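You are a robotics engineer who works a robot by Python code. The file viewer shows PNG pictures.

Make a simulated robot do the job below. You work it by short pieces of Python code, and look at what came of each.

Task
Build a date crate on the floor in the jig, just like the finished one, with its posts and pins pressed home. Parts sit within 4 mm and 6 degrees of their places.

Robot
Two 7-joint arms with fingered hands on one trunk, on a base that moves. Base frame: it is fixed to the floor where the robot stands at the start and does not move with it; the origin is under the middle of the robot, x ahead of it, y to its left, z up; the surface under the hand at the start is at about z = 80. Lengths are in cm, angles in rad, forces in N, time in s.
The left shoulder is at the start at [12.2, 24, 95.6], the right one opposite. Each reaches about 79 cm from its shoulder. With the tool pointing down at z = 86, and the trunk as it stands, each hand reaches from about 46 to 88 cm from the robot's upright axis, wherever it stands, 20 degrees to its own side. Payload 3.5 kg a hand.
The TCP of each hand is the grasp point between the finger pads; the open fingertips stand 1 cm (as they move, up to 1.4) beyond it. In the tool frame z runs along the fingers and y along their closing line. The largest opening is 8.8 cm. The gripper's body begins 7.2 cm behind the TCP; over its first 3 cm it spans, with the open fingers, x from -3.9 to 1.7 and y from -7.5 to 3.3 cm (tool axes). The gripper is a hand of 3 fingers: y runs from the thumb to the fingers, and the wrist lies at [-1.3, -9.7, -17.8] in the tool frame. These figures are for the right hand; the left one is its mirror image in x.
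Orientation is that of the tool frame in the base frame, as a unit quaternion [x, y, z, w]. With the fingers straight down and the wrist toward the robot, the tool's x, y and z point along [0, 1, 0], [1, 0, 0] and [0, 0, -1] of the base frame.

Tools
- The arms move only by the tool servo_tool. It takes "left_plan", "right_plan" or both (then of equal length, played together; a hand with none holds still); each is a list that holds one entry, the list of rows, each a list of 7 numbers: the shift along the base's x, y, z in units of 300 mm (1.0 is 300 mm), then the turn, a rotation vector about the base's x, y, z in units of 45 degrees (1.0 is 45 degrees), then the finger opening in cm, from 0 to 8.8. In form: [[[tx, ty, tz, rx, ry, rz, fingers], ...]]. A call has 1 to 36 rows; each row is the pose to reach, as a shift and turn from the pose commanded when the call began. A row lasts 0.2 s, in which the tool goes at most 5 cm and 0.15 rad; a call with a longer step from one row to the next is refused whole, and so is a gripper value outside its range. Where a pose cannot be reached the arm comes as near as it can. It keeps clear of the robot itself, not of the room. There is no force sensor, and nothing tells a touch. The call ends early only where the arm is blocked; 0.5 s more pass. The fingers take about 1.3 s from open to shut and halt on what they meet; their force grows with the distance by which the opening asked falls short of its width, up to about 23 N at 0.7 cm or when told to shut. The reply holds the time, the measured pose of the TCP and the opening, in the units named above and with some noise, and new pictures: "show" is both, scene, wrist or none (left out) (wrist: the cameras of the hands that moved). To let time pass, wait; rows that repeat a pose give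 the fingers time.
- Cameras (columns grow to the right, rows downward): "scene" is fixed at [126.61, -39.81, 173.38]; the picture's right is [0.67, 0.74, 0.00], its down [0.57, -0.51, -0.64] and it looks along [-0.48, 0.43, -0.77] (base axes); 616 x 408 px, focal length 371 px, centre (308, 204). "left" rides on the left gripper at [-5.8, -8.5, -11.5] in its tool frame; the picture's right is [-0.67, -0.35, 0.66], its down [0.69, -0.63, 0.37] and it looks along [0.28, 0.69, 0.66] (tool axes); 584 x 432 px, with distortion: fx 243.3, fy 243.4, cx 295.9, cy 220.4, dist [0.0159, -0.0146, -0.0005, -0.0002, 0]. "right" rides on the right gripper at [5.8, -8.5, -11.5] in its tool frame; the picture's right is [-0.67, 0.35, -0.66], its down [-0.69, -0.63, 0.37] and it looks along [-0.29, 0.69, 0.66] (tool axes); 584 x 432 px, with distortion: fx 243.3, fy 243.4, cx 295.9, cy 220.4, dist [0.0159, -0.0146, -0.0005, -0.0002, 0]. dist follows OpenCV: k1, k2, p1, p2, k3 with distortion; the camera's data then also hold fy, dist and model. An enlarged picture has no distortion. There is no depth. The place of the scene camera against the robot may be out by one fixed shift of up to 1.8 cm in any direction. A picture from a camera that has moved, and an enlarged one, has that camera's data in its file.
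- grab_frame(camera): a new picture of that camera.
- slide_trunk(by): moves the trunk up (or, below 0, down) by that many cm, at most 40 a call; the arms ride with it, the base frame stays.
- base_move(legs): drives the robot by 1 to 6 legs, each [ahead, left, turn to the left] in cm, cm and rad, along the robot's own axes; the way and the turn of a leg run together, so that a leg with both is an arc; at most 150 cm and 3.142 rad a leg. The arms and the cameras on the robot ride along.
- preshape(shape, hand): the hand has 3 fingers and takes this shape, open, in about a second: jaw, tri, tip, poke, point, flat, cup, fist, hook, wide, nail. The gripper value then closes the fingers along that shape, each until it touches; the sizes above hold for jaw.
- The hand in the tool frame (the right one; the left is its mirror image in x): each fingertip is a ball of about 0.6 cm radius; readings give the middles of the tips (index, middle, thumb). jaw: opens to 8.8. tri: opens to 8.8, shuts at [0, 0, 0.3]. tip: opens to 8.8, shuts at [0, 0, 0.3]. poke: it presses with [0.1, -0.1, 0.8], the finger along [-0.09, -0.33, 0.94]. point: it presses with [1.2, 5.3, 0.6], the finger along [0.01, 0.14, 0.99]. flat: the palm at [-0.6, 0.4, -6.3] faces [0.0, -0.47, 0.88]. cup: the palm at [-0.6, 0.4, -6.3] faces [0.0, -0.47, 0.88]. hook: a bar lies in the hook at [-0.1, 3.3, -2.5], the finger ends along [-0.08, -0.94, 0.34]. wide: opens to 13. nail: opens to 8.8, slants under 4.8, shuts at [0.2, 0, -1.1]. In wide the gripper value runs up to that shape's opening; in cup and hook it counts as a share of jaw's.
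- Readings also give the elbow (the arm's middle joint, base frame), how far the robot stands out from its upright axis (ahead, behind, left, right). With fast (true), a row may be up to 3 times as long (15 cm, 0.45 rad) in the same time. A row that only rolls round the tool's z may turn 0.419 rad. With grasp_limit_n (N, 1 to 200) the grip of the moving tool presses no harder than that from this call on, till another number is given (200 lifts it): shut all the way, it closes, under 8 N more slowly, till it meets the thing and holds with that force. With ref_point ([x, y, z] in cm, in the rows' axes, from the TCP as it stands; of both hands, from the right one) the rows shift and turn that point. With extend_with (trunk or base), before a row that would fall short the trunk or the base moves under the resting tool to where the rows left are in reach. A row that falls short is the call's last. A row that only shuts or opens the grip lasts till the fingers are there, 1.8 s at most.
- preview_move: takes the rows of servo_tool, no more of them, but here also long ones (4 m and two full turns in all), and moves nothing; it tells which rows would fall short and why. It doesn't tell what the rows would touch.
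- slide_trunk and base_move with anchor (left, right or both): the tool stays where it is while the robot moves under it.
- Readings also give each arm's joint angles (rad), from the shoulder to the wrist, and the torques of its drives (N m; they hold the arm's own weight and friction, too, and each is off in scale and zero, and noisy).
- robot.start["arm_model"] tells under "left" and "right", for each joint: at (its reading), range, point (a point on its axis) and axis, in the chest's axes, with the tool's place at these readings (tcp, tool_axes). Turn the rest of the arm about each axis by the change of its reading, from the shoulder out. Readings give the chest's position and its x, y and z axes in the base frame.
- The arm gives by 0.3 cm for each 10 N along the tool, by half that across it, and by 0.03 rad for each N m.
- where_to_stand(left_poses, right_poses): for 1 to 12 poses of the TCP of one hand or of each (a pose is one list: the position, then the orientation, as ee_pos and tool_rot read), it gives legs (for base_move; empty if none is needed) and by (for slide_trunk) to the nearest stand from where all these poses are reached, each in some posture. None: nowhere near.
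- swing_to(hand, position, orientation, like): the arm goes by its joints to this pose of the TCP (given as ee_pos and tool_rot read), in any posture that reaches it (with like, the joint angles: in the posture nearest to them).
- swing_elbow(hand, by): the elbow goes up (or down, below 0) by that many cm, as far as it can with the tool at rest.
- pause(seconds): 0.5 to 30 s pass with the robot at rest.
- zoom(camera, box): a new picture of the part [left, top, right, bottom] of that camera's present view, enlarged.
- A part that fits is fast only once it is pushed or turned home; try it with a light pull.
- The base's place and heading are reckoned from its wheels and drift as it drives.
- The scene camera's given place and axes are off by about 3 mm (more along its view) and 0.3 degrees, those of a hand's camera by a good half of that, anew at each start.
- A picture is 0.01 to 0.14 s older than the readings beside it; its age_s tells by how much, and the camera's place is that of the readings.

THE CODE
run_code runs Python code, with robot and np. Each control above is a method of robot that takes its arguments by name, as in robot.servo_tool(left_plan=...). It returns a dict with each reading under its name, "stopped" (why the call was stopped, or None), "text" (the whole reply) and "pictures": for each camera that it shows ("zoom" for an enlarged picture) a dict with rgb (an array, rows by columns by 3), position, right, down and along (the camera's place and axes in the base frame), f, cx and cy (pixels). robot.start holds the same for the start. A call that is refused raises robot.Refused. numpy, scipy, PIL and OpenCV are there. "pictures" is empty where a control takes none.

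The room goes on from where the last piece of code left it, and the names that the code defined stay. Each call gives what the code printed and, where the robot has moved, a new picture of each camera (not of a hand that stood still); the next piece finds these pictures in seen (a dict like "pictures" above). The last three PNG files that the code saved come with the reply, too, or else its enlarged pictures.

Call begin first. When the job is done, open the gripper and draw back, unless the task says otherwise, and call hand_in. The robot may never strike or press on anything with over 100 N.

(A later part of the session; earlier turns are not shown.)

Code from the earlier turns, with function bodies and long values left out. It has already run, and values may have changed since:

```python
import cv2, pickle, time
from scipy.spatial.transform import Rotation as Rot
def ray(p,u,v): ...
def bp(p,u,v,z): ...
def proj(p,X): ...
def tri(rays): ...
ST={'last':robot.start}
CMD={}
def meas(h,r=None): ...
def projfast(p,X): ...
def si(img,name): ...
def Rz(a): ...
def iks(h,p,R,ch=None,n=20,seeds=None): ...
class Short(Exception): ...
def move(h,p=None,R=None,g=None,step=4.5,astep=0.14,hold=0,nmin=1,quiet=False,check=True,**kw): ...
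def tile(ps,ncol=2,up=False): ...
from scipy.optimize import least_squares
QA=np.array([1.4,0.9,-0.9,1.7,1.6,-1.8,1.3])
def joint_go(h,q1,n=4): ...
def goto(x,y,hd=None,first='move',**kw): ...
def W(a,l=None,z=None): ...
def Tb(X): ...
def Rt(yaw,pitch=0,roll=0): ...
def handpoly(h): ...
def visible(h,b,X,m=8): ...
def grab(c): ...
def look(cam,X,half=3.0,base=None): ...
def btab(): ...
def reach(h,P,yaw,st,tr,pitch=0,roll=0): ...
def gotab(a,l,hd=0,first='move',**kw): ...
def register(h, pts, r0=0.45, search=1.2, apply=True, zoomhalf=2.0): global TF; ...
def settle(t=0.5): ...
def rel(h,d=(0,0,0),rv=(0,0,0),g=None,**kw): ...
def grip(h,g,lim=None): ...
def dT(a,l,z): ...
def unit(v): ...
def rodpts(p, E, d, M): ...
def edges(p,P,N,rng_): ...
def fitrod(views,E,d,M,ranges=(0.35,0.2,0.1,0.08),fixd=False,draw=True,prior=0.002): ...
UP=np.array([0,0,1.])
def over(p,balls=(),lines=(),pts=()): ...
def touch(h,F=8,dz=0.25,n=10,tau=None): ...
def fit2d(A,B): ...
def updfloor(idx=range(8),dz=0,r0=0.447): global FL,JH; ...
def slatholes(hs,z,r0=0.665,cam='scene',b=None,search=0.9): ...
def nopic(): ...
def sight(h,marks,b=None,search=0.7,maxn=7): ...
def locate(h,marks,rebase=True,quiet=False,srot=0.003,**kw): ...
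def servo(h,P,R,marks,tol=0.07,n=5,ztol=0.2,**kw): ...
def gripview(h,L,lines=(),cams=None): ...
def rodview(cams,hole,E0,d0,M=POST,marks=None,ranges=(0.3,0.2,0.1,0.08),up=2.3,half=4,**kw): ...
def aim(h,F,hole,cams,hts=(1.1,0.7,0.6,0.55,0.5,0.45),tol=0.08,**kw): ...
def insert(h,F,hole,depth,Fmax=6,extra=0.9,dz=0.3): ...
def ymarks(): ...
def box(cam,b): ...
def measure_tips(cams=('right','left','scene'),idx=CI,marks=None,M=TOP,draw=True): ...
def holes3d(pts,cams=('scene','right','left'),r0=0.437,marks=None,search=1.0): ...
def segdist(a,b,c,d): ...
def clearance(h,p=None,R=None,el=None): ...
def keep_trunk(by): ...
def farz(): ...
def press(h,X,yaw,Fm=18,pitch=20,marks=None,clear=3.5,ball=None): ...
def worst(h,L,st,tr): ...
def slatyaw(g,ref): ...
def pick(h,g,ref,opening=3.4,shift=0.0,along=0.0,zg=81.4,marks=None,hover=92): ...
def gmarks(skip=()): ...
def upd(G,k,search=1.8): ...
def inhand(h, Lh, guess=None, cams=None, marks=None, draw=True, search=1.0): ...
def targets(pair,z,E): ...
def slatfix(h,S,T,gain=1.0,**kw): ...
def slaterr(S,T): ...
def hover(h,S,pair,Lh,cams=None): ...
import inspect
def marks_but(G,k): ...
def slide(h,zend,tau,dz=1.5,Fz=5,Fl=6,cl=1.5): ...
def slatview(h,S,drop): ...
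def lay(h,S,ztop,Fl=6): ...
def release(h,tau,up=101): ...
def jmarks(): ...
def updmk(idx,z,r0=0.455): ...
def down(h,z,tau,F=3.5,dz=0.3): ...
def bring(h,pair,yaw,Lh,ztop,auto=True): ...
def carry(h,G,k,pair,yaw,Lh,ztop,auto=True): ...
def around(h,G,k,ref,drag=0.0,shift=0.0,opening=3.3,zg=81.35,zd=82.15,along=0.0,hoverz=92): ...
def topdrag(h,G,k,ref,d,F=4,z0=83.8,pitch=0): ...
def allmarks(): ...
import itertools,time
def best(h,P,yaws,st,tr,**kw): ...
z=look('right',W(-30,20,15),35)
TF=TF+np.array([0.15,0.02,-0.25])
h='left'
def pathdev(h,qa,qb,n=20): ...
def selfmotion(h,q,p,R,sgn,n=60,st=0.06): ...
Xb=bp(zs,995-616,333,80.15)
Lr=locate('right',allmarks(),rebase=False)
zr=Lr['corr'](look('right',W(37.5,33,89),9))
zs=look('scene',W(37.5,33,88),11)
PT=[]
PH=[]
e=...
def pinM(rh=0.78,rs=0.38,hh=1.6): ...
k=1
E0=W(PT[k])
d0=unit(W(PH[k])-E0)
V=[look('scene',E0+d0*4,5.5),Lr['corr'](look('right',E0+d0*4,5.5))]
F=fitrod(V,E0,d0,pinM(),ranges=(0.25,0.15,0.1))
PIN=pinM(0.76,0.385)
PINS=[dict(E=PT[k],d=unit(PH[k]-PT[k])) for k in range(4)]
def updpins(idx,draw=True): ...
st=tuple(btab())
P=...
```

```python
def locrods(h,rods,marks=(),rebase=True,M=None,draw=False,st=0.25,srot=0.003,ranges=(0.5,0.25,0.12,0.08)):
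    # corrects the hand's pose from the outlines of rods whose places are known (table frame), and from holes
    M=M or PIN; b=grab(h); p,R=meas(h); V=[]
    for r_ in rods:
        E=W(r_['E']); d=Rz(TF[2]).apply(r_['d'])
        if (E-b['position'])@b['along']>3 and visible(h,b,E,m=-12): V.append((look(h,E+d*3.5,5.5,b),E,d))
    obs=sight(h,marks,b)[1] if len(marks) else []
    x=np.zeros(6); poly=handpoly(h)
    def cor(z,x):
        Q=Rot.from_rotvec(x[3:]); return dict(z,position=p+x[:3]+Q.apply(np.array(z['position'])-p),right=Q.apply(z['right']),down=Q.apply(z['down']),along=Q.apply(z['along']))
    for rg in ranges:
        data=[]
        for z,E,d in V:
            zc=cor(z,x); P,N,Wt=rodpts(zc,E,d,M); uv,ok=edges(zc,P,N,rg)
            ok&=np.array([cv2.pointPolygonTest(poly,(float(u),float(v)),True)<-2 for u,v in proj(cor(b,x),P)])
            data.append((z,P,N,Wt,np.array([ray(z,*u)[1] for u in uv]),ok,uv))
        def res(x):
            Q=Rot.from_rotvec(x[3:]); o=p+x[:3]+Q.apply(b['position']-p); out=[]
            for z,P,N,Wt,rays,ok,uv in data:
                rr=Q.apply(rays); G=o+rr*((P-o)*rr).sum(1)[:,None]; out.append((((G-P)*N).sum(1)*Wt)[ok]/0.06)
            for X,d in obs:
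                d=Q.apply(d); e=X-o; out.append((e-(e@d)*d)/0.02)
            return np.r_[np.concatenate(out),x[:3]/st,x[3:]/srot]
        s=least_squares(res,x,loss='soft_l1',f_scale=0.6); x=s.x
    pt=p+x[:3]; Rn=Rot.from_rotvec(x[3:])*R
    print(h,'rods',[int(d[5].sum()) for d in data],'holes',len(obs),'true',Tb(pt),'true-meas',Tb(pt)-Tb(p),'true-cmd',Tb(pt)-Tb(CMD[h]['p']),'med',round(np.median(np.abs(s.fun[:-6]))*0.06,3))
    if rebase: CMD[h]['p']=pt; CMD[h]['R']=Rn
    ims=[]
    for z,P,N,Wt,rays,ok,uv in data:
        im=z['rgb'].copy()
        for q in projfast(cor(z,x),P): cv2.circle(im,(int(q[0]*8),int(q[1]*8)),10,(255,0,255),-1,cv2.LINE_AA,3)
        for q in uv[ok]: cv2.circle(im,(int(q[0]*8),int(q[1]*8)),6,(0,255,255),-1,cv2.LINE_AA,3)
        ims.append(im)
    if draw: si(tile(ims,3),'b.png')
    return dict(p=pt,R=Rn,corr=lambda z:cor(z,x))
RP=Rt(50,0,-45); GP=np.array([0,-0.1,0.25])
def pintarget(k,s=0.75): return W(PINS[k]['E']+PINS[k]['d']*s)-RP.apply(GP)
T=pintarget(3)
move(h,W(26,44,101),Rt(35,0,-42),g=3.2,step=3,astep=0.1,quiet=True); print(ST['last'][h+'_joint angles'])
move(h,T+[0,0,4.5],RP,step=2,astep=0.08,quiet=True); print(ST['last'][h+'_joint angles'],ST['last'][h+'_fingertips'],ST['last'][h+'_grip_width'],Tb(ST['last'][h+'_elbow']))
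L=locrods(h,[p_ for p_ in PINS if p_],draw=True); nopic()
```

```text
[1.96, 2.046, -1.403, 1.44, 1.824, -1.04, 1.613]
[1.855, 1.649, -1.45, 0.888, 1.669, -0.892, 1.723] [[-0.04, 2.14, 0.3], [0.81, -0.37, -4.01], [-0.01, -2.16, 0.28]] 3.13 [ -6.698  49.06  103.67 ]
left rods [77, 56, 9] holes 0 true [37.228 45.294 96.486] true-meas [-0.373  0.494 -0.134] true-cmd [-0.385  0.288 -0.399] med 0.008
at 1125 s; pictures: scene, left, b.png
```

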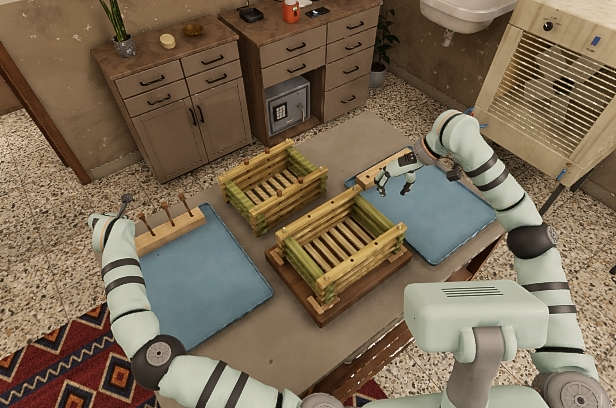

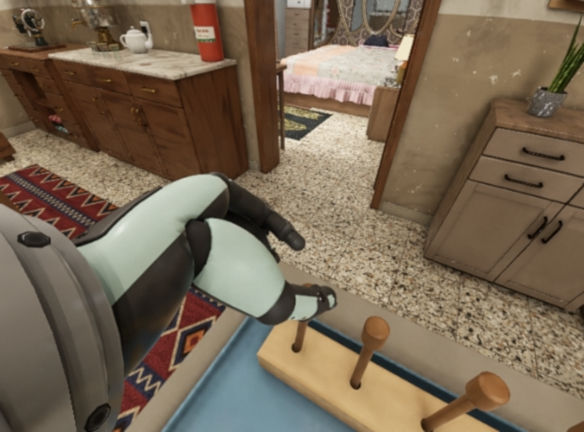

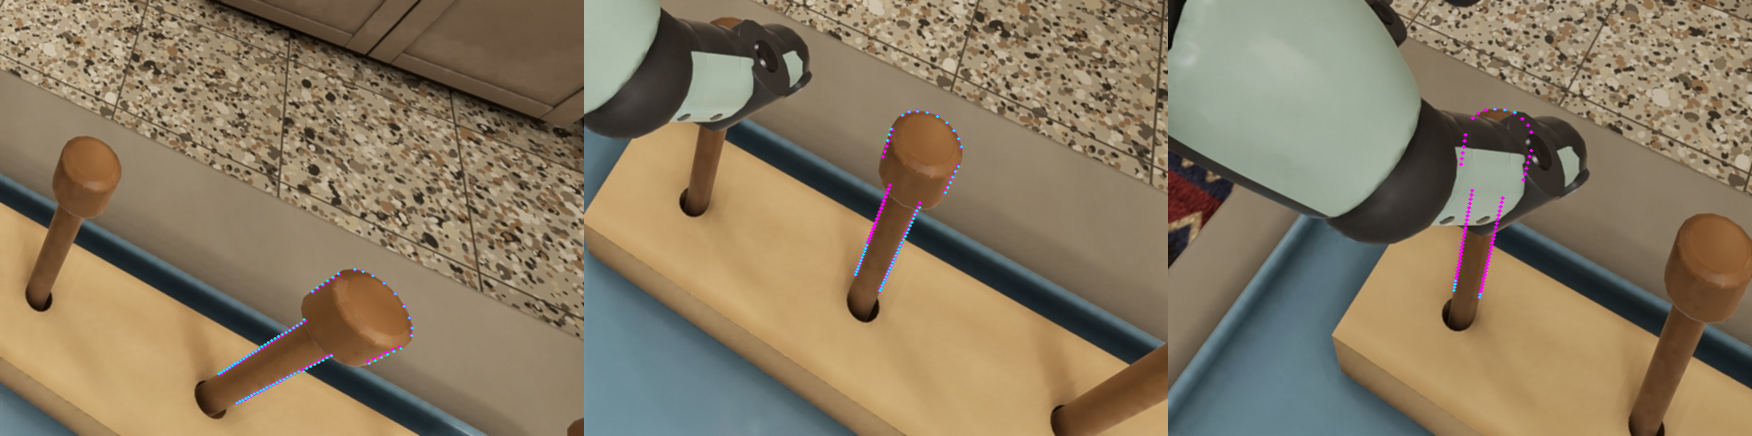

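```python
def pinview(h,k,L):
    p=L['p']; Tt=[(p+L['R'].apply(t),0.6) for t in np.array(ST['last'][h+'_fingertips'])[[0,2]]]
    Lr=locate('right',allmarks(),rebase=False,quiet=True); E=W(PINS[k]['E']); ax=[(E,E+Rz(TF[2]).apply(PINS[k]['d'])*1.6)]
    V=[L['corr'](look(h,p,2.5)),Lr['corr'](look('right',p,3)),look('scene',p,3)]
    si(tile([over(v,Tt,ax,[p]) for v in V],3),'a.png'); nopic()
def pindown(h,k):
    T=pintarget(k); rods=[p_ for p_ in PINS if p_]
    move(h,T+[0,0,2.4],RP,step=0.7,quiet=True); L=locrods(h,rods,PMK)
    move(h,T+[0,0,1.4],RP,step=0.4,quiet=True); L=locrods(h,rods,PMK)
    if np.hypot(*(L['p']-T)[:2])>0.35: raise Short('off')
    move(h,T+[0,0,0.1],RP,step=0.3,quiet=True)
    for i in range(4):
        L=locrods(h,rods,PMK); e=T-L['p']; lat=e@Rt(RPyaw).apply([1,0,0]); al=e@Rt(RPyaw).apply([0,1,0]); print('  lateral %.2f along %.2f z %.2f'%(lat,al,e[2]))
        if abs(lat)<0.08 and abs(al)<0.2 and abs(e[2])<0.2: break
        if i<3: move(h,L['p']+e*0.85,L['R'],quiet=True,nmin=2,check=False)
    return L
PMK=[]; RPyaw=50
L=pindown(h,3); pinview(h,3,L)
```

```text
left rods [77, 57, 12] holes 0 true [37.633 45.033 94.94 ] true-meas [-0.504  0.482  0.08 ] true-cmd [0.021 0.027 0.155] med 0.007
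left rods [77, 58, 13] holes 0 true [37.689 44.857 93.808] true-meas [-0.411  0.519  0.008] true-cmd [ 0.076 -0.148  0.023] med 0.009
left rods [77, 65, 21] holes 0 true [37.477 45.024 92.353] true-meas [-0.444  0.375 -0.027] true-cmd [-0.135  0.018 -0.132] med 0.009
  lateral -0.12 along 0.07 z 0.03
left rods [77, 65, 21] holes 0 true [37.506 45.041 92.297] true-meas [-0.407  0.432 -0.123] true-cmd [-0.086  0.032 -0.083] med 0.008
  lateral -0.10 along 0.04 z 0.09
left rods [77, 23, 9] holes 0 true [38.752 44.313 91.355] true-meas [ 0.578 -0.281 -1.175] true-cmd [ 1.156 -0.698 -1.017] med 0.03
  lateral 1.32 along -0.20 z 1.03
left rods [77, 77, 25] holes 0 true [36.708 45.691 93.334] true-meas [-0.248  0.478 -0.126] true-cmd [-1.075  0.789  1.103] med 0.008
  lateral -1.13 along 0.06 z -0.95
at 1130 s; pictures: scene, left, a.png
```

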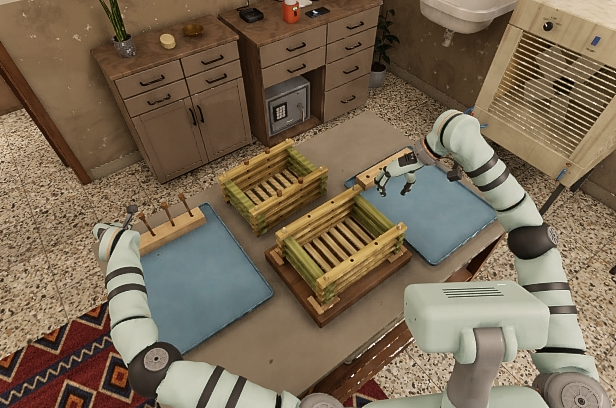

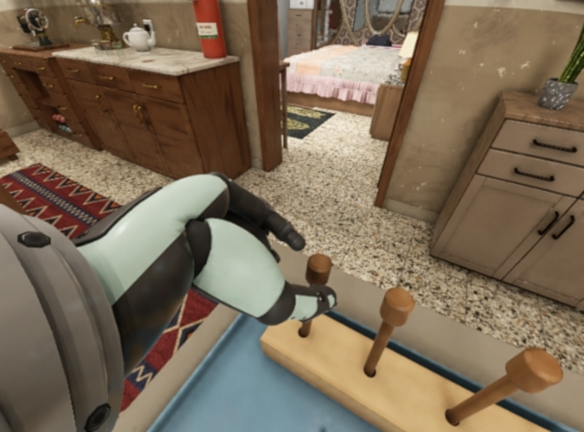

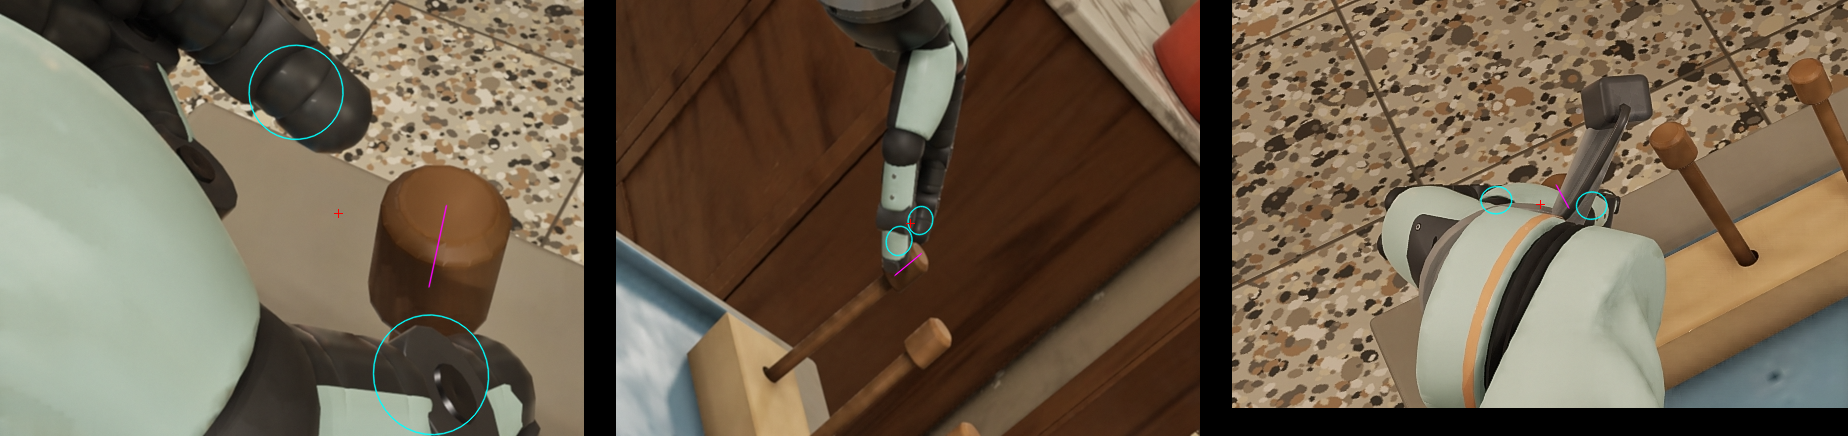

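```python
rel(h,(0,0,3),step=1,quiet=True)
grip(h,1.5); settle(0.6); print(ST['last'][h+'_fingertips'],ST['last'][h+'_grip_width'])
src=inspect.getsource(locrods).replace("x=np.zeros(6); poly","x=np.r_[OFF,0,0,0]; poly").replace("x[:3]/st","(x[:3]-OFF)/st").replace("ranges=(0.5,0.25,0.12,0.08)","ranges=(0.35,0.22,0.12,0.08)")
OFF=dT(-0.41,0.45,-0.05); exec(src)
L=locrods(h,PINS); p=L['p']; R=L['R']
Lr=locate('right',allmarks(),rebase=False,quiet=True)
Tt=[(p+R.apply(t),0.6) for t in np.array(ST['last'][h+'_fingertips'])[[0,2]]]
ln=[(p+R.apply([0,-2,zz]),p+R.apply([0,2,zz])) for zz in (0,1)]+[(p+R.apply([0,0,-1]),p+R.apply([0,0,1.5]))]
V=[L['corr'](look(h,p,2.2)),Lr['corr'](look('right',p,1.5)),look('scene',p,1.5)]
si(tile([over(v,Tt,ln,[p]) for v in V],3),'a.png'); nopic()
```

```text
left grip 1.73 [[-0.13, 1.16, 0.25], [0.71, -0.28, -4.05], [-0.05, -0.87, 0.13]]
[[-0.15, 1.35, 0.46], [0.68, -0.31, -4.01], [-0.1, -1.42, 0.21]] 1.25
left rods [77, 76, 10] holes 0 true [36.795 45.677 96.462] true-meas [-0.313  0.495  0.052] true-cmd [ 0.087 -0.014  0.128] med 0.009
at 1133 s; pictures: scene, left, a.png
```

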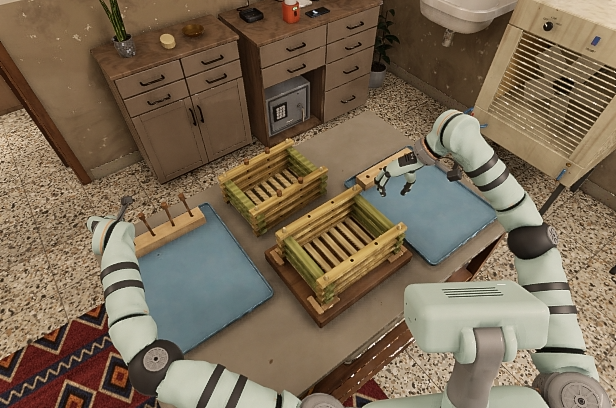

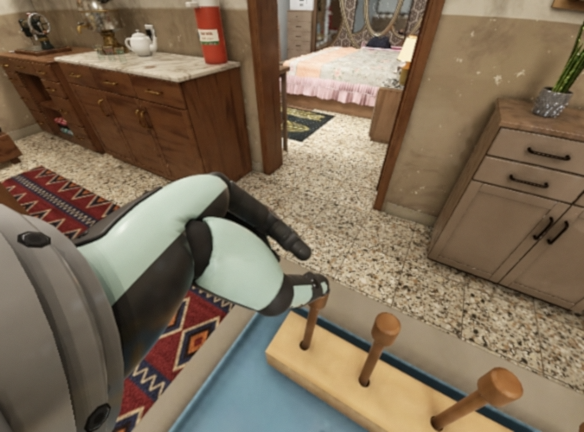

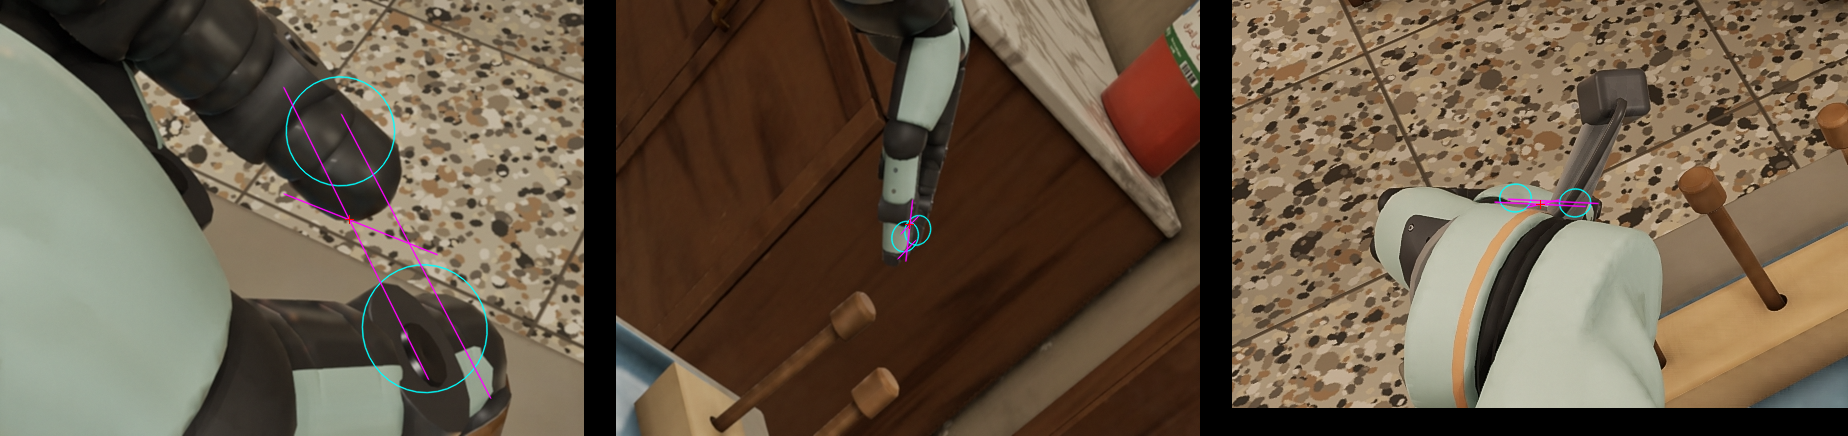

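```python
GP=np.array([0.17,-0.15,0.6]); PADOFF=np.array([0.25,-0.05,0.33])
def pinview(h,k,L):
    p=L['p']; Tt=[(p+L['R'].apply(t+PADOFF),0.55) for t in np.array(ST['last'][h+'_fingertips'])[[0,2]]]
    Lr=locate('right',allmarks(),rebase=False,quiet=True); E=W(PINS[k]['E']); ax=[(E,E+Rz(TF[2]).apply(PINS[k]['d'])*1.6)]
    V=[L['corr'](look(h,p,2.5)),Lr['corr'](look('right',p,1.5)),look('scene',p,3)]
    si(tile([over(v,Tt,ax,[p+L['R'].apply(GP)]) for v in V],3),'a.png'); nopic()
def pindown(h,k):
    T=pintarget(k); rods=[p_ for p_ in PINS if p_]
    def loc():
        c=CMD[h]['p'].copy(); L=locrods(h,rods,PMK)
        if np.linalg.norm(L['p']-c)>0.7: CMD[h]['p']=c; raise Short('odd fit')
        return L
    move(h,T+[0,0,2.4],RP,step=0.7,quiet=True); L=loc()
    move(h,T+[0,0,1.5],RP,step=0.4,quiet=True); L=loc()
    if np.hypot(*(L['p']-T)[:2])>0.35: raise Short('off')
    move(h,T+[0,0,0.1],RP,step=0.3,quiet=True)
    for i in range(4):
        L=loc(); e=T-L['p']; lat=e@Rt(RPyaw).apply([1,0,0]); al=e@Rt(RPyaw).apply([0,1,0]); print('  lateral %.2f along %.2f z %.2f'%(lat,al,e[2]))
        if abs(lat)<0.1 and abs(al)<0.2 and abs(e[2])<0.2: break
        if i<3: move(h,L['p']+e*0.85,L['R'],quiet=True,nmin=2,check=False)
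    return L
grip(h,3.0)
L=pindown(h,3); pinview(h,3,L)
```

```text
left grip 2.72 [[-0.06, 2.09, 0.41], [0.69, -0.32, -3.93], [-0.07, -2.24, 0.29]]
left rods [77, 59, 10] holes 0 true [37.504 45.158 95.147] true-meas [-0.408  0.53   0.077] true-cmd [-0.043  0.032 -0.006] med 0.008
left rods [77, 60, 12] holes 0 true [37.614 45.134 94.307] true-meas [-0.466  0.466  0.027] true-cmd [0.067 0.008 0.054] med 0.008
left rods [77, 62, 19] holes 0 true [37.297 45.16  92.708] true-meas [-0.547  0.555  0.018] true-cmd [-0.251  0.034 -0.145] med 0.01
  lateral -0.21 along 0.14 z 0.04
left rods [77, 62, 17] holes 0 true [37.541 45.178 92.869] true-meas [-0.51   0.531  0.079] true-cmd [0.032 0.047 0.123] med 0.008
  lateral -0.04 along -0.04 z -0.12
at 1138 s; pictures: scene, left, a.png
```

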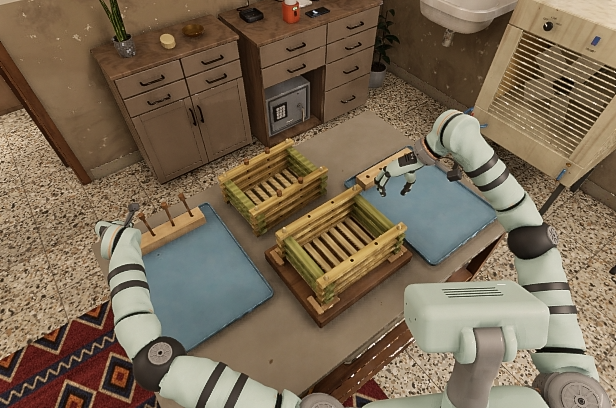

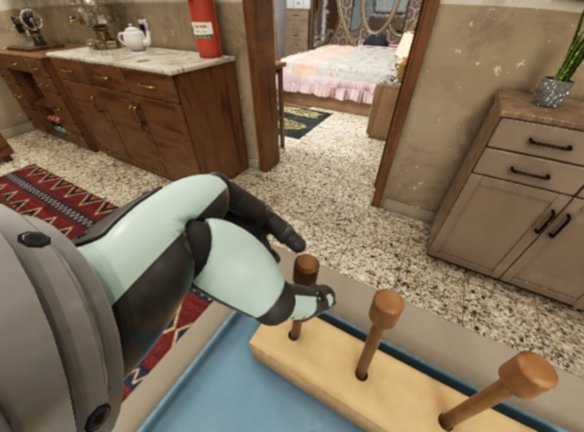

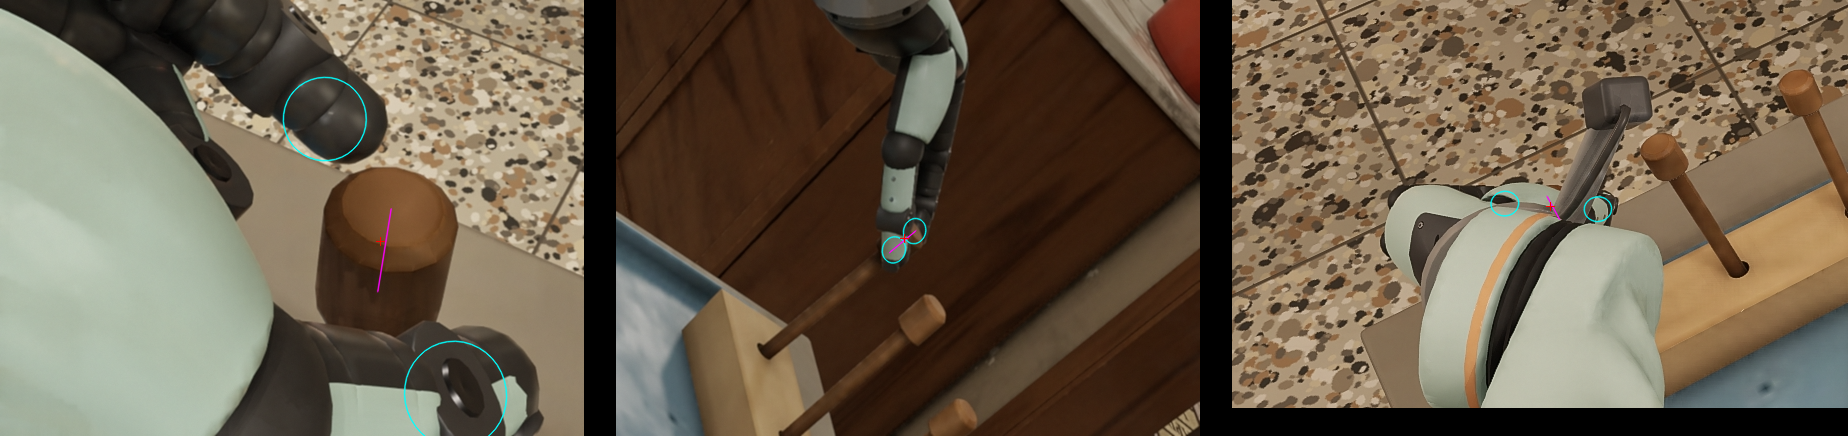

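```python
grip(h,2.2,5); grip(h,0,5); settle(0.6); print(ST['last'][h+'_grip_width'],ST['last'][h+'_fingertips'])
L=locrods(h,PINS[:3],rebase=False); pinview(h,3,L)
```

```text
left grip 2.02 [[0.01, 1.65, 0.35], [0.69, -0.24, -3.94], [0.04, -1.65, 0.29]]
left grip 1.3 [[-0.05, 0.79, 0.19], [0.77, -0.3, -4.32], [0.03, -0.86, 0.09]]
0.01 [[-0.11, 0.31, 0.32], [0.68, -0.29, -3.98], [-0.01, -0.62, 0.22]]
left rods [77, 60] holes 0 true [37.611 45.133 92.868] true-meas [-0.44   0.487  0.068] true-cmd [ 0.07  -0.044 -0.001] med 0.008
at 1141 s; pictures: scene, left, a.png
```

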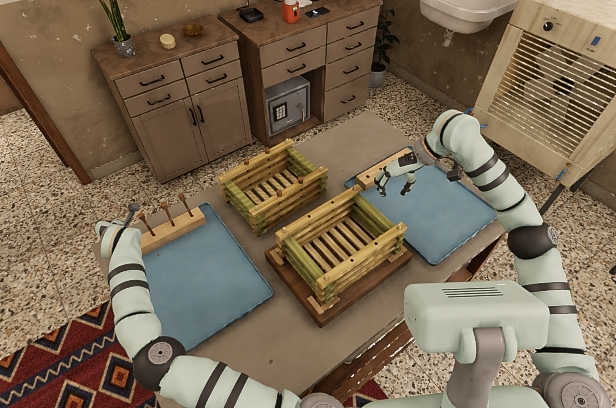

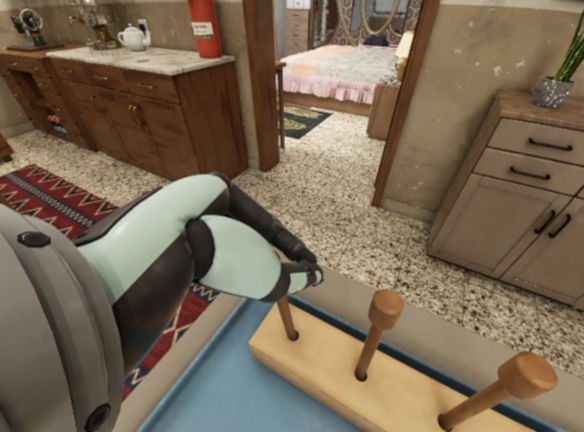

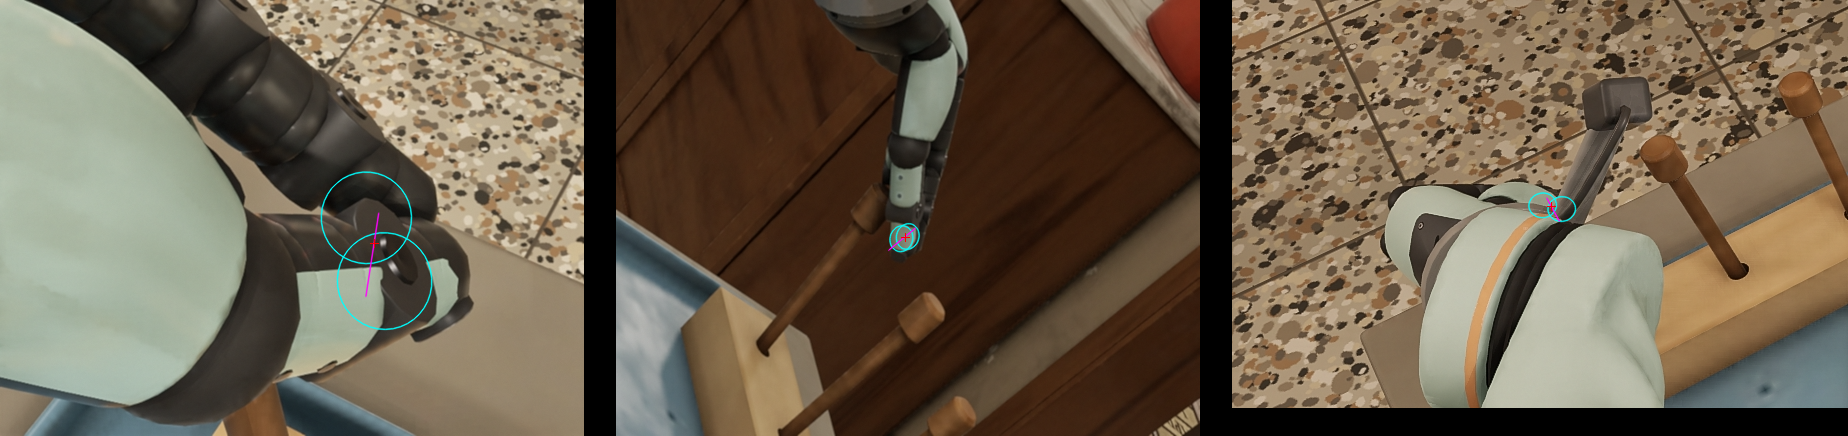

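```python
rel(h,RP.apply([0,0,1])*0.0+np.array([0,0,4.0]),step=0.8,quiet=True)
move(h,W(24,40,102),Rt(35,0,-42),g=1.5,step=3,astep=0.1,quiet=True)
move(h,W(8,13,103),Rt(40,0,-45),step=3,astep=0.1,quiet=True); print(ST['last'][h+'_joint angles'],ST['last'][h+'_fingertips'],ST['last'][h+'_grip_width'])
L=locate(h,allmarks(),rebase=False); Lr=locate('right',allmarks(),rebase=False); print(Tb(grab('right')['position']))
if L is None: L=dict(p=meas(h)[0],R=meas(h)[1],corr=lambda z:z)
p=L['p']; R=L['R']
Tt=[(p+R.apply(t),0.6) for t in np.array(ST['last'][h+'_fingertips'])[[0,2]]]
ln=[(p+R.apply([0,-2,zz]),p+R.apply([0,2,zz])) for zz in (0,1)]+[(p+R.apply([0,0,-1]),p+R.apply([0,0,1.5])),(p+R.apply([-1,0,0]),p+R.apply([1.5,0,0]))]
V=[L['corr'](look(h,p,2.2)),Lr['corr'](look('right',p,2.5)),look('scene',p,3)]
si(tile([over(v,Tt,ln,[p]) for v in V],3),'a.png'); nopic()
```

```text
[0.143, 2.534, 0.552, 2.002, 1.82, -1.342, 2.998] [[0.0, 1.3, 0.27], [0.71, -0.31, -3.95], [-0.05, -1.37, 0.35]] 1.37
left n 2 true [  8.183  12.816 103.015] true-meas [-0.31   0.392  0.055] true-cmd [ 0.183 -0.184  0.015] rot [ 0. -0. -0.] rot-cmd [ 0.005  0.001 -0.008] res 0.006
right n 4 true [ -3.888 -11.883 105.639] true-meas [-0.155  0.148 -0.151] true-cmd [ 0.112  0.117 -0.361] rot [-0.    -0.001  0.   ] rot-cmd [0.002 0.004 0.006] res 0.005
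[-13.793 -14.923 117.552]
at 1149 s; pictures: scene, left, a.png
```

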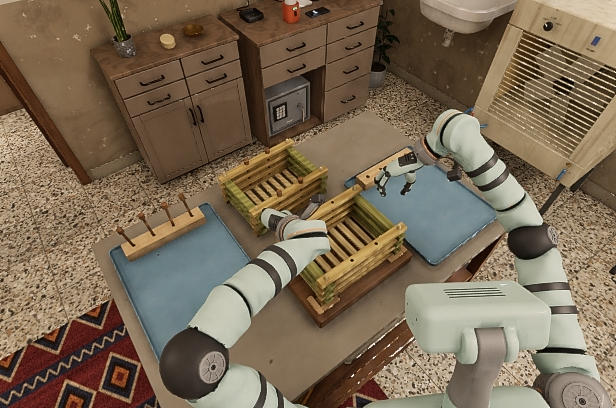

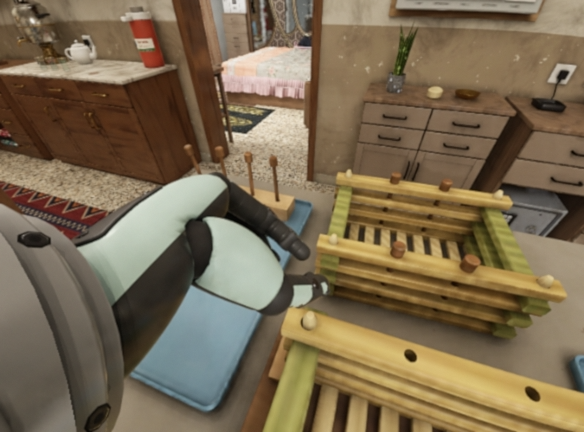

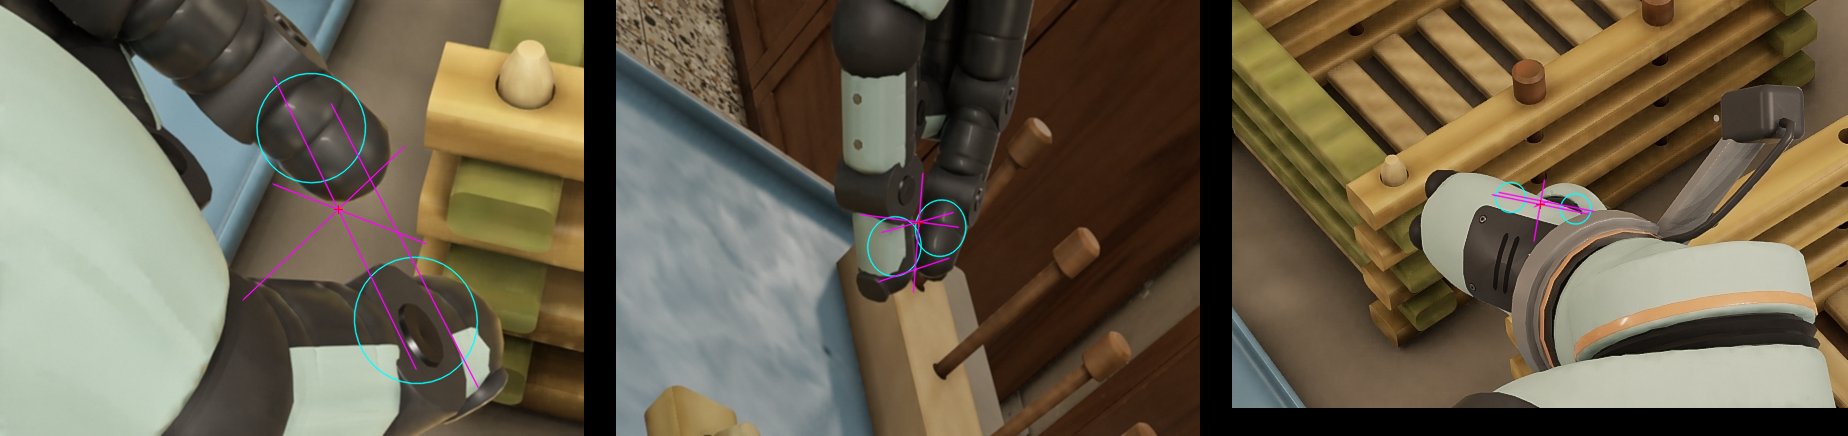

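```python
P,e=tri([ray(V[0],345,158),ray(V[1],935-616,257)]); print('index end centre (tool)',R.inv().apply(P-p),e)
def unflip(h,p,R,zmin=100,n=5,go=True):
    q0=np.array(ST['last'][h+'_joint angles']); o=iks(h,p,R,seeds=[QA],n=0)
    q1=o[0][0]; D=pathdev(h,q0,q1,12); print(q0,'->',q1,'margin',round(o[0][1],2)); print('tcp min',D[:,:3].min(0),'max',D[:,:3].max(0),'rot',D[:,3].max(),'elbow z',D[:,6].min())
    if go and D[:,2].min()>zmin: g=CMD[h]['g']; joint_go(h,q1,n); CMD[h]['g']=g; return True
    return False
move(h,W(10,20,108),Rt(10,0,-35),step=3,astep=0.1,quiet=True)
if unflip(h,W(8,15,106),Rt(-38,0,-22),n=3):
    move(h,W(6,10,103),Rt(-38,0,-22),step=3,quiet=True)
    L=locate(h,allmarks(),rebase=False); Lr=locate('right',allmarks(),rebase=False,quiet=True); p=L['p']; R=L['R']
    Tt=[(p+R.apply(t),0.6) for t in np.array(ST['last'][h+'_fingertips'])[[0,2]]]
    ln=[(p+R.apply([0,-2,zz]),p+R.apply([0,2,zz])) for zz in (0,1)]+[(p+R.apply([0,0,-1]),p+R.apply([0,0,1.5]))]
    V=[L['corr'](look(h,p,2.2)),Lr['corr'](look('right',p,2.5)),look('scene',p,3)]
    si(tile([over(v,Tt,ln,[p]) for v in V],3),'a.png'); nopic()
```

```text
index end centre (tool) [0.057 1.165 0.882] [0.04333894986303606, 0.04333894986304485]
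[ 0.215  2.115  0.689  1.761  2.079 -1.384  1.922] -> [ 1.623  1.452 -0.38   1.607  2.32  -1.898  1.251] margin 0.54
tcp min [  8.002  14.998 105.229] max [ 11.728  25.46  108.233] rot 49.53499743726923 elbow z 101.78119852840813
left t=1152.5 pos=[ 76.36 -21.13 107.6 ] err=[0.076 0.034 0.115] roterr=[0.001 0.005 0.002] grip=1.37 stopped=None
[0.522, 1.92, 0.473, 1.702, 2.169, -1.538, 1.696] [99.52, -52.36, 106.1]
left t=1154.5 pos=[ 76.66 -18.72 105.47] err=[-0.24   0.052  0.047] roterr=[-0.002  0.004 -0.   ] grip=1.37 stopped=None
[1.176, 1.696, -0.072, 1.66, 2.253, -1.707, 1.468] [95.41, -50.04, 101.97]
left t=1156.5 pos=[ 80.65 -11.16 106.27] err=[ 0.105 -0.059  0.189] roterr=[-0.003  0.003 -0.   ] grip=1.37 stopped=None
[1.6, 1.449, -0.384, 1.613, 2.318, -1.895, 1.251] [91.22, -42.97, 102.16]
left n 5 true [  5.864  10.48  102.968] true-meas [-0.094  0.42  -0.022] true-cmd [-0.136  0.48  -0.032] rot [-0.003  0.     0.   ] rot-cmd [ 0.004 -0.004  0.   ] res 0.008
at 1158 s; pictures: scene, left, a.png
```

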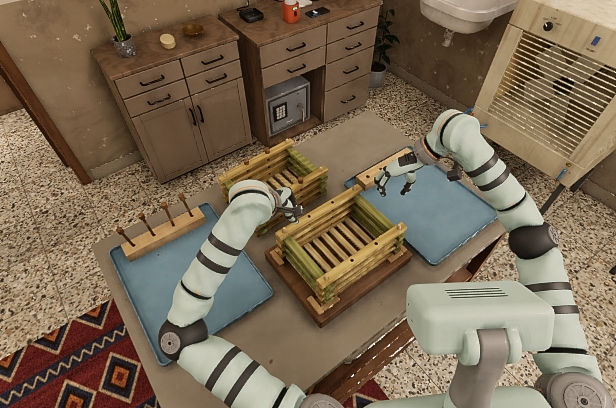

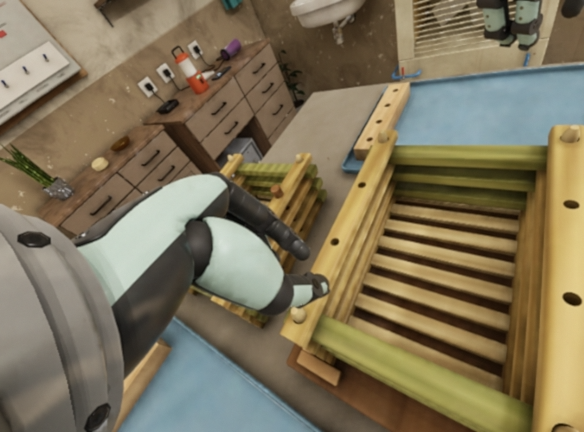

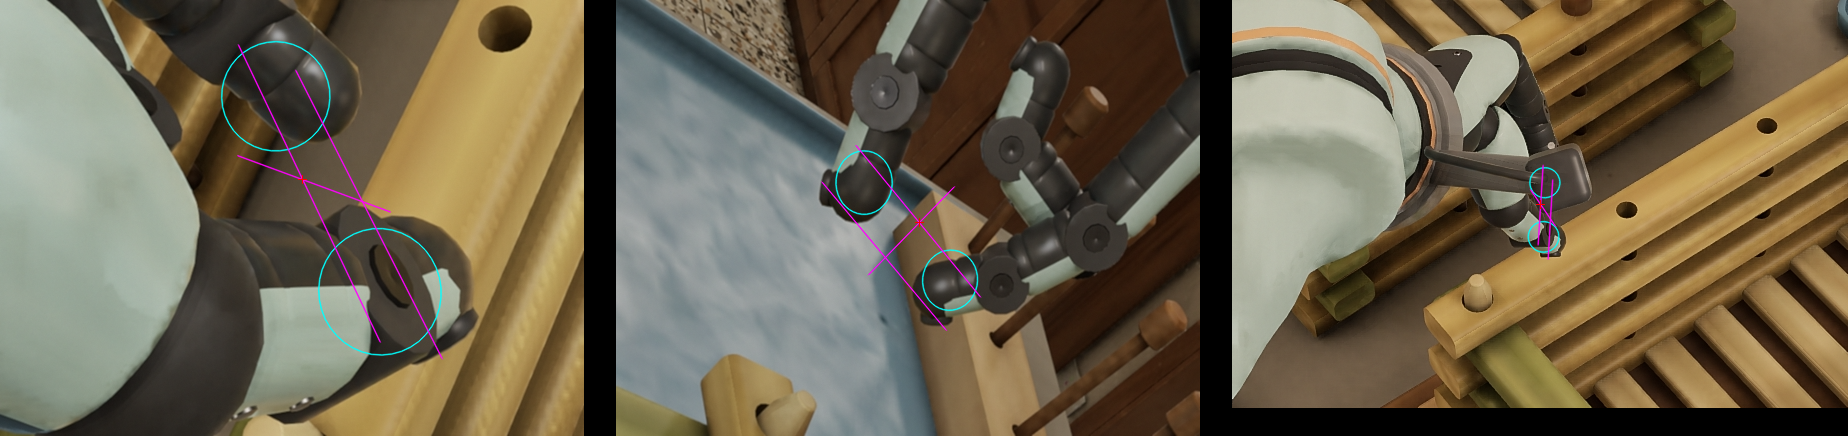

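```python
t0=time.time()
for st in [(-51.5,22,-30),(-51.5,26,-35),(-51.5,30,-40),(-51.5,34,-45)]:
    for tr in (-4,0):
        row=[]
        for roll in (0,-15,-25):
            row.append([best('left',(37.5,l,92.6),(0,15,30) if roll else (-15,0,15),st,tr,roll=roll) for l in (28,45)])
        c=[best('left',(aa,l,z),(-90,-65,-40),st,tr,roll=-10) for aa,l,z in ((-8.5,4,107),(-8.5,4,98),(-8.5,-4,107),(8.5,-4,107))]
        print(st,tr,[[(float(x),y) for x,y in r_] for r_ in row],[(float(x),y) for x,y in c])
print(time.time()-t0, ST['last']['stands out'])
```

```text
(-51.5, 22, -30) -4 [[(0.36, 0), (0.25, 15)], [(0.53, 30), (0.41, 30)], [(0.68, 30), (0.5, 30)]] [(0.33, -40), (0.39, -65), (0.48, -65), (0.64, -40)]
(-51.5, 22, -30) 0 [[(0.32, 0), (0.23, 15)], [(0.49, 30), (0.4, 30)], [(0.64, 30), (0.5, 30)]] [(0.49, -40), (0.47, -90), (0.61, -65), (0.83, -40)]
(-51.5, 26, -35) -4 [[(0.43, 0), (0.37, 15)], [(0.58, 30), (0.51, 30)], [(0.72, 30), (0.6, 30)]] [(0.34, -40), (0.41, -65), (0.51, -65), (0.64, -40)]
(-51.5, 26, -35) 0 [[(0.4, 0), (0.37, 15)], [(0.55, 30), (0.51, 30)], [(0.69, 30), (0.6, 30)]] [(0.51, -40), (0.49, -90), (0.64, -65), (0.83, -40)]
(-51.5, 30, -40) -4 [[(0.47, 0), (0.44, 15)], [(0.61, 30), (0.57, 30)], [(0.75, 30), (0.6, 30)]] [(0.37, -65), (0.44, -65), (0.54, -65), (0.65, -40)]
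(-51.5, 30, -40) 0 [[(0.44, 0), (0.46, 15)], [(0.58, 30), (0.59, 30)], [(0.73, 30), (0.68, 30)]] [(0.53, -40), (0.52, -90), (0.67, -65), (0.81, -40)]
(-51.5, 34, -45) -4 [[(0.48, 0), (0.49, 15)], [(0.62, 30), (0.61, 30)], [(0.76, 30), (0.52, 15)]] [(0.4, -65), (0.47, -65), (0.58, -65), (0.65, -40)]
(-51.5, 34, -45) 0 [[(0.47, 0), (0.51, 15)], [(0.6, 30), (0.64, 30)], [(0.75, 30), (0.58, 15)]] [(0.55, -40), (0.55, -90), (0.7, -65), (0.76, -40)]
1.6281960010528564 [66.0, 24.9, 53.8, 34.8]
at 1158 s; pictures: none, as the robot has not moved
```

```python
move(h,W(8,25,107),Rt(-10,0,-5),step=3,astep=0.1,quiet=True)
move('right',W(-20,-18,108),Rt(66,-15),step=3.5,quiet=True); print(ST['last']['right_joint angles'])
z=look('right',W(-30,20,45),40)
ln=[(W(aa,-30,zz),W(aa,57,zz)) for aa in (-22.5,) for zz in (20,80)]
si(tile([over(z,[],ln,[])],1),'a.png'); nopic(); print(Tb(z['position']))
```

```text
Traceback (most recent call last):
  File "code179", line 3, in <module>
    move('right',W(-20,-18,108),Rt(66,-15),step=3.5,quiet=True); print(ST['last']['right_joint angles'])
    ~~~~^^^^^^^^^^^^^^^^^^^^^^^^^^^^^^^^^^^^^^^^^^^^^^^^^^^^^^^
  File "code13", line 13, in move
    if not t.startswith('every row'): raise Short(t)
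                                      ^^^^^^^^^^^^^^
Short: right hand would fall short: row 4, 5 (row 4: joint 5 at its end (1 is at the shoulder); short by 2.0 cm and 0.052 rad; another posture of the arm reaches the last pose; with extend_with the robot looks for a place from which the rows are in reach)
right fingertips at the last pose, as now bent (base frame): [[110.0, 18.1, 106.8], [108.7, 18.6, 106.8], [111.3, 22.3, 108.1]]
at 1160 s; pictures: scene, left
```

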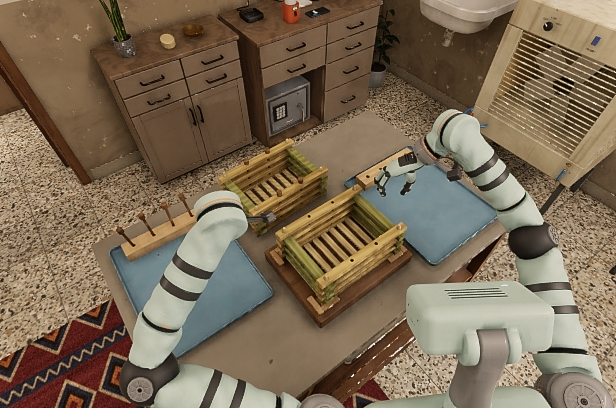

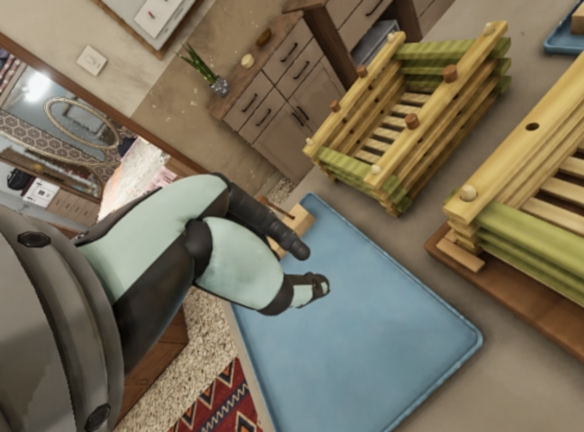

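```python
move('right',W(-16,-12,106),Rt(56,-12),step=3.5,quiet=True); print(ST['last']['right_joint angles'])
z=look('right',W(-30,20,45),40)
ln=[(W(aa,-5,zz),W(aa,57,zz)) for aa in (-22.5,) for zz in (20,80)]
si(tile([over(z,[],ln,[])],1),'a.png'); nopic(); print(Tb(z['position']))
```

```text
[2.164, 0.923, -0.883, 1.48, 2.758, -2.143, 0.485]
[-24.016 -13.721 118.996]
at 1162 s; pictures: scene, right, a.png
```

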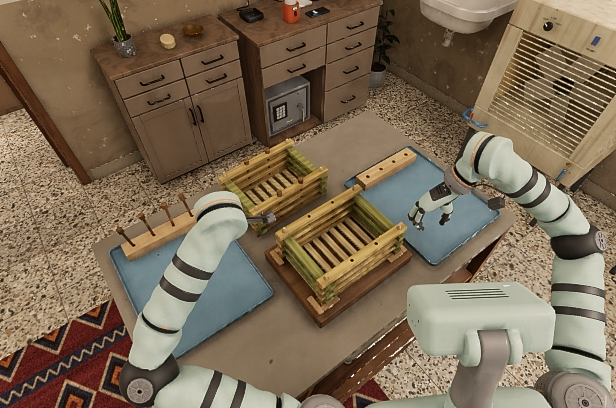

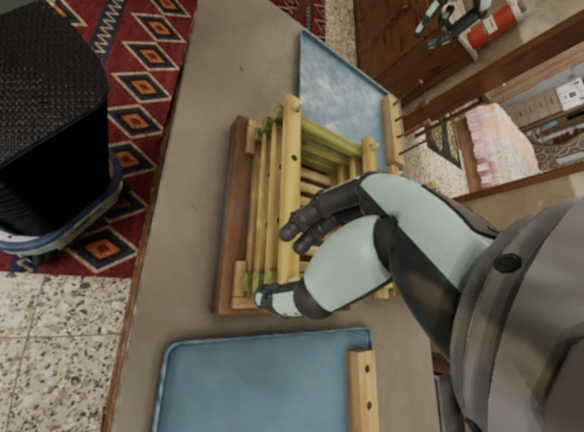

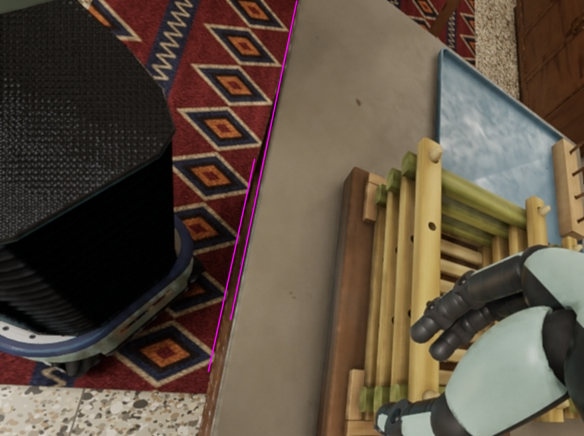

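```python
for nm,uv,zs_ in (('base',(194,252),(12,20,28)),('wheel',(199,270),(3,8)),('cap',(174,132),(50,60,70)),('edge',(232,320),(80,)),('shelf',(214,340),(20,45))):
    print(nm,[Tb(bp(z,*uv,zz)).round(1) for zz in zs_])
print(btab())
```

```text
base [array([-31.4,  27.2,  12. ]), array([-30.9,  24.1,  20. ]), array([-30.3,  21.1,  28. ])]
wheel [array([-29.8,  25.4,   3. ]), array([-29.6,  23.8,   8. ])]
cap [array([-36.1,  34.7,  50. ]), array([-34.3,  27.6,  60. ]), array([-32.6,  20.6,  70. ])]
edge [array([-22.3,  -5. ,  80. ])]
shelf [array([-22.7,   2.6,  20. ]), array([-23. ,  -1.5,  45. ])]
[-55.598  20.021 -30.451]
at 1162 s; pictures: none, as the robot has not moved
```

```python
move('right',W(-8,-14,107),Rt(45),step=3.5,quiet=True)
gotab(-55.6,27,-36,first='turn'); print(btab())
gotab(-52.2,27,None) if False else goto(*W(-52.2,27,0)[:2])
print(btab(),Tb(meas('left')[0]),Tb(meas('right')[0]))
pts=[m[0] for m in jmarks()]
move('right',W(-4,-12,106),Rt(45),step=3,quiet=True); print(ST['last']['right_joint angles'])
move('left',W(4,18,106),Rt(-40),step=3,quiet=True); print(ST['last']['left_joint angles'])
a1=register('right',pts,0.465,search=2.0,apply=False); a2=register('left',pts,0.465,search=2.0,apply=False)
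nopic()
```

```text
base [143.35, -26.77, 2.458] stopped None t 1164.7
[-55.616  26.942 -35.78 ]
base [139.65, -27.02, 2.454] stopped None t 1166.1
[-51.938  27.41  -36.009] [ 11.541  25.757 107.06 ] [ -7.904 -11.637 106.79 ]
[2.145, 0.67, -0.784, 0.946, 2.477, -2.026, 0.169]
[1.873, 1.529, -0.614, 1.953, 2.367, -2.182, 1.599]
right n 3 change [-0.318 -0.049 -0.074] res 0.10979356681299635 scale 1.0095858256303798
left n 2 change [-0.151  0.292  0.01 ] res 0.01195036512726766 scale 1.0029901135607957
at 1168 s; pictures: scene, right, left
```

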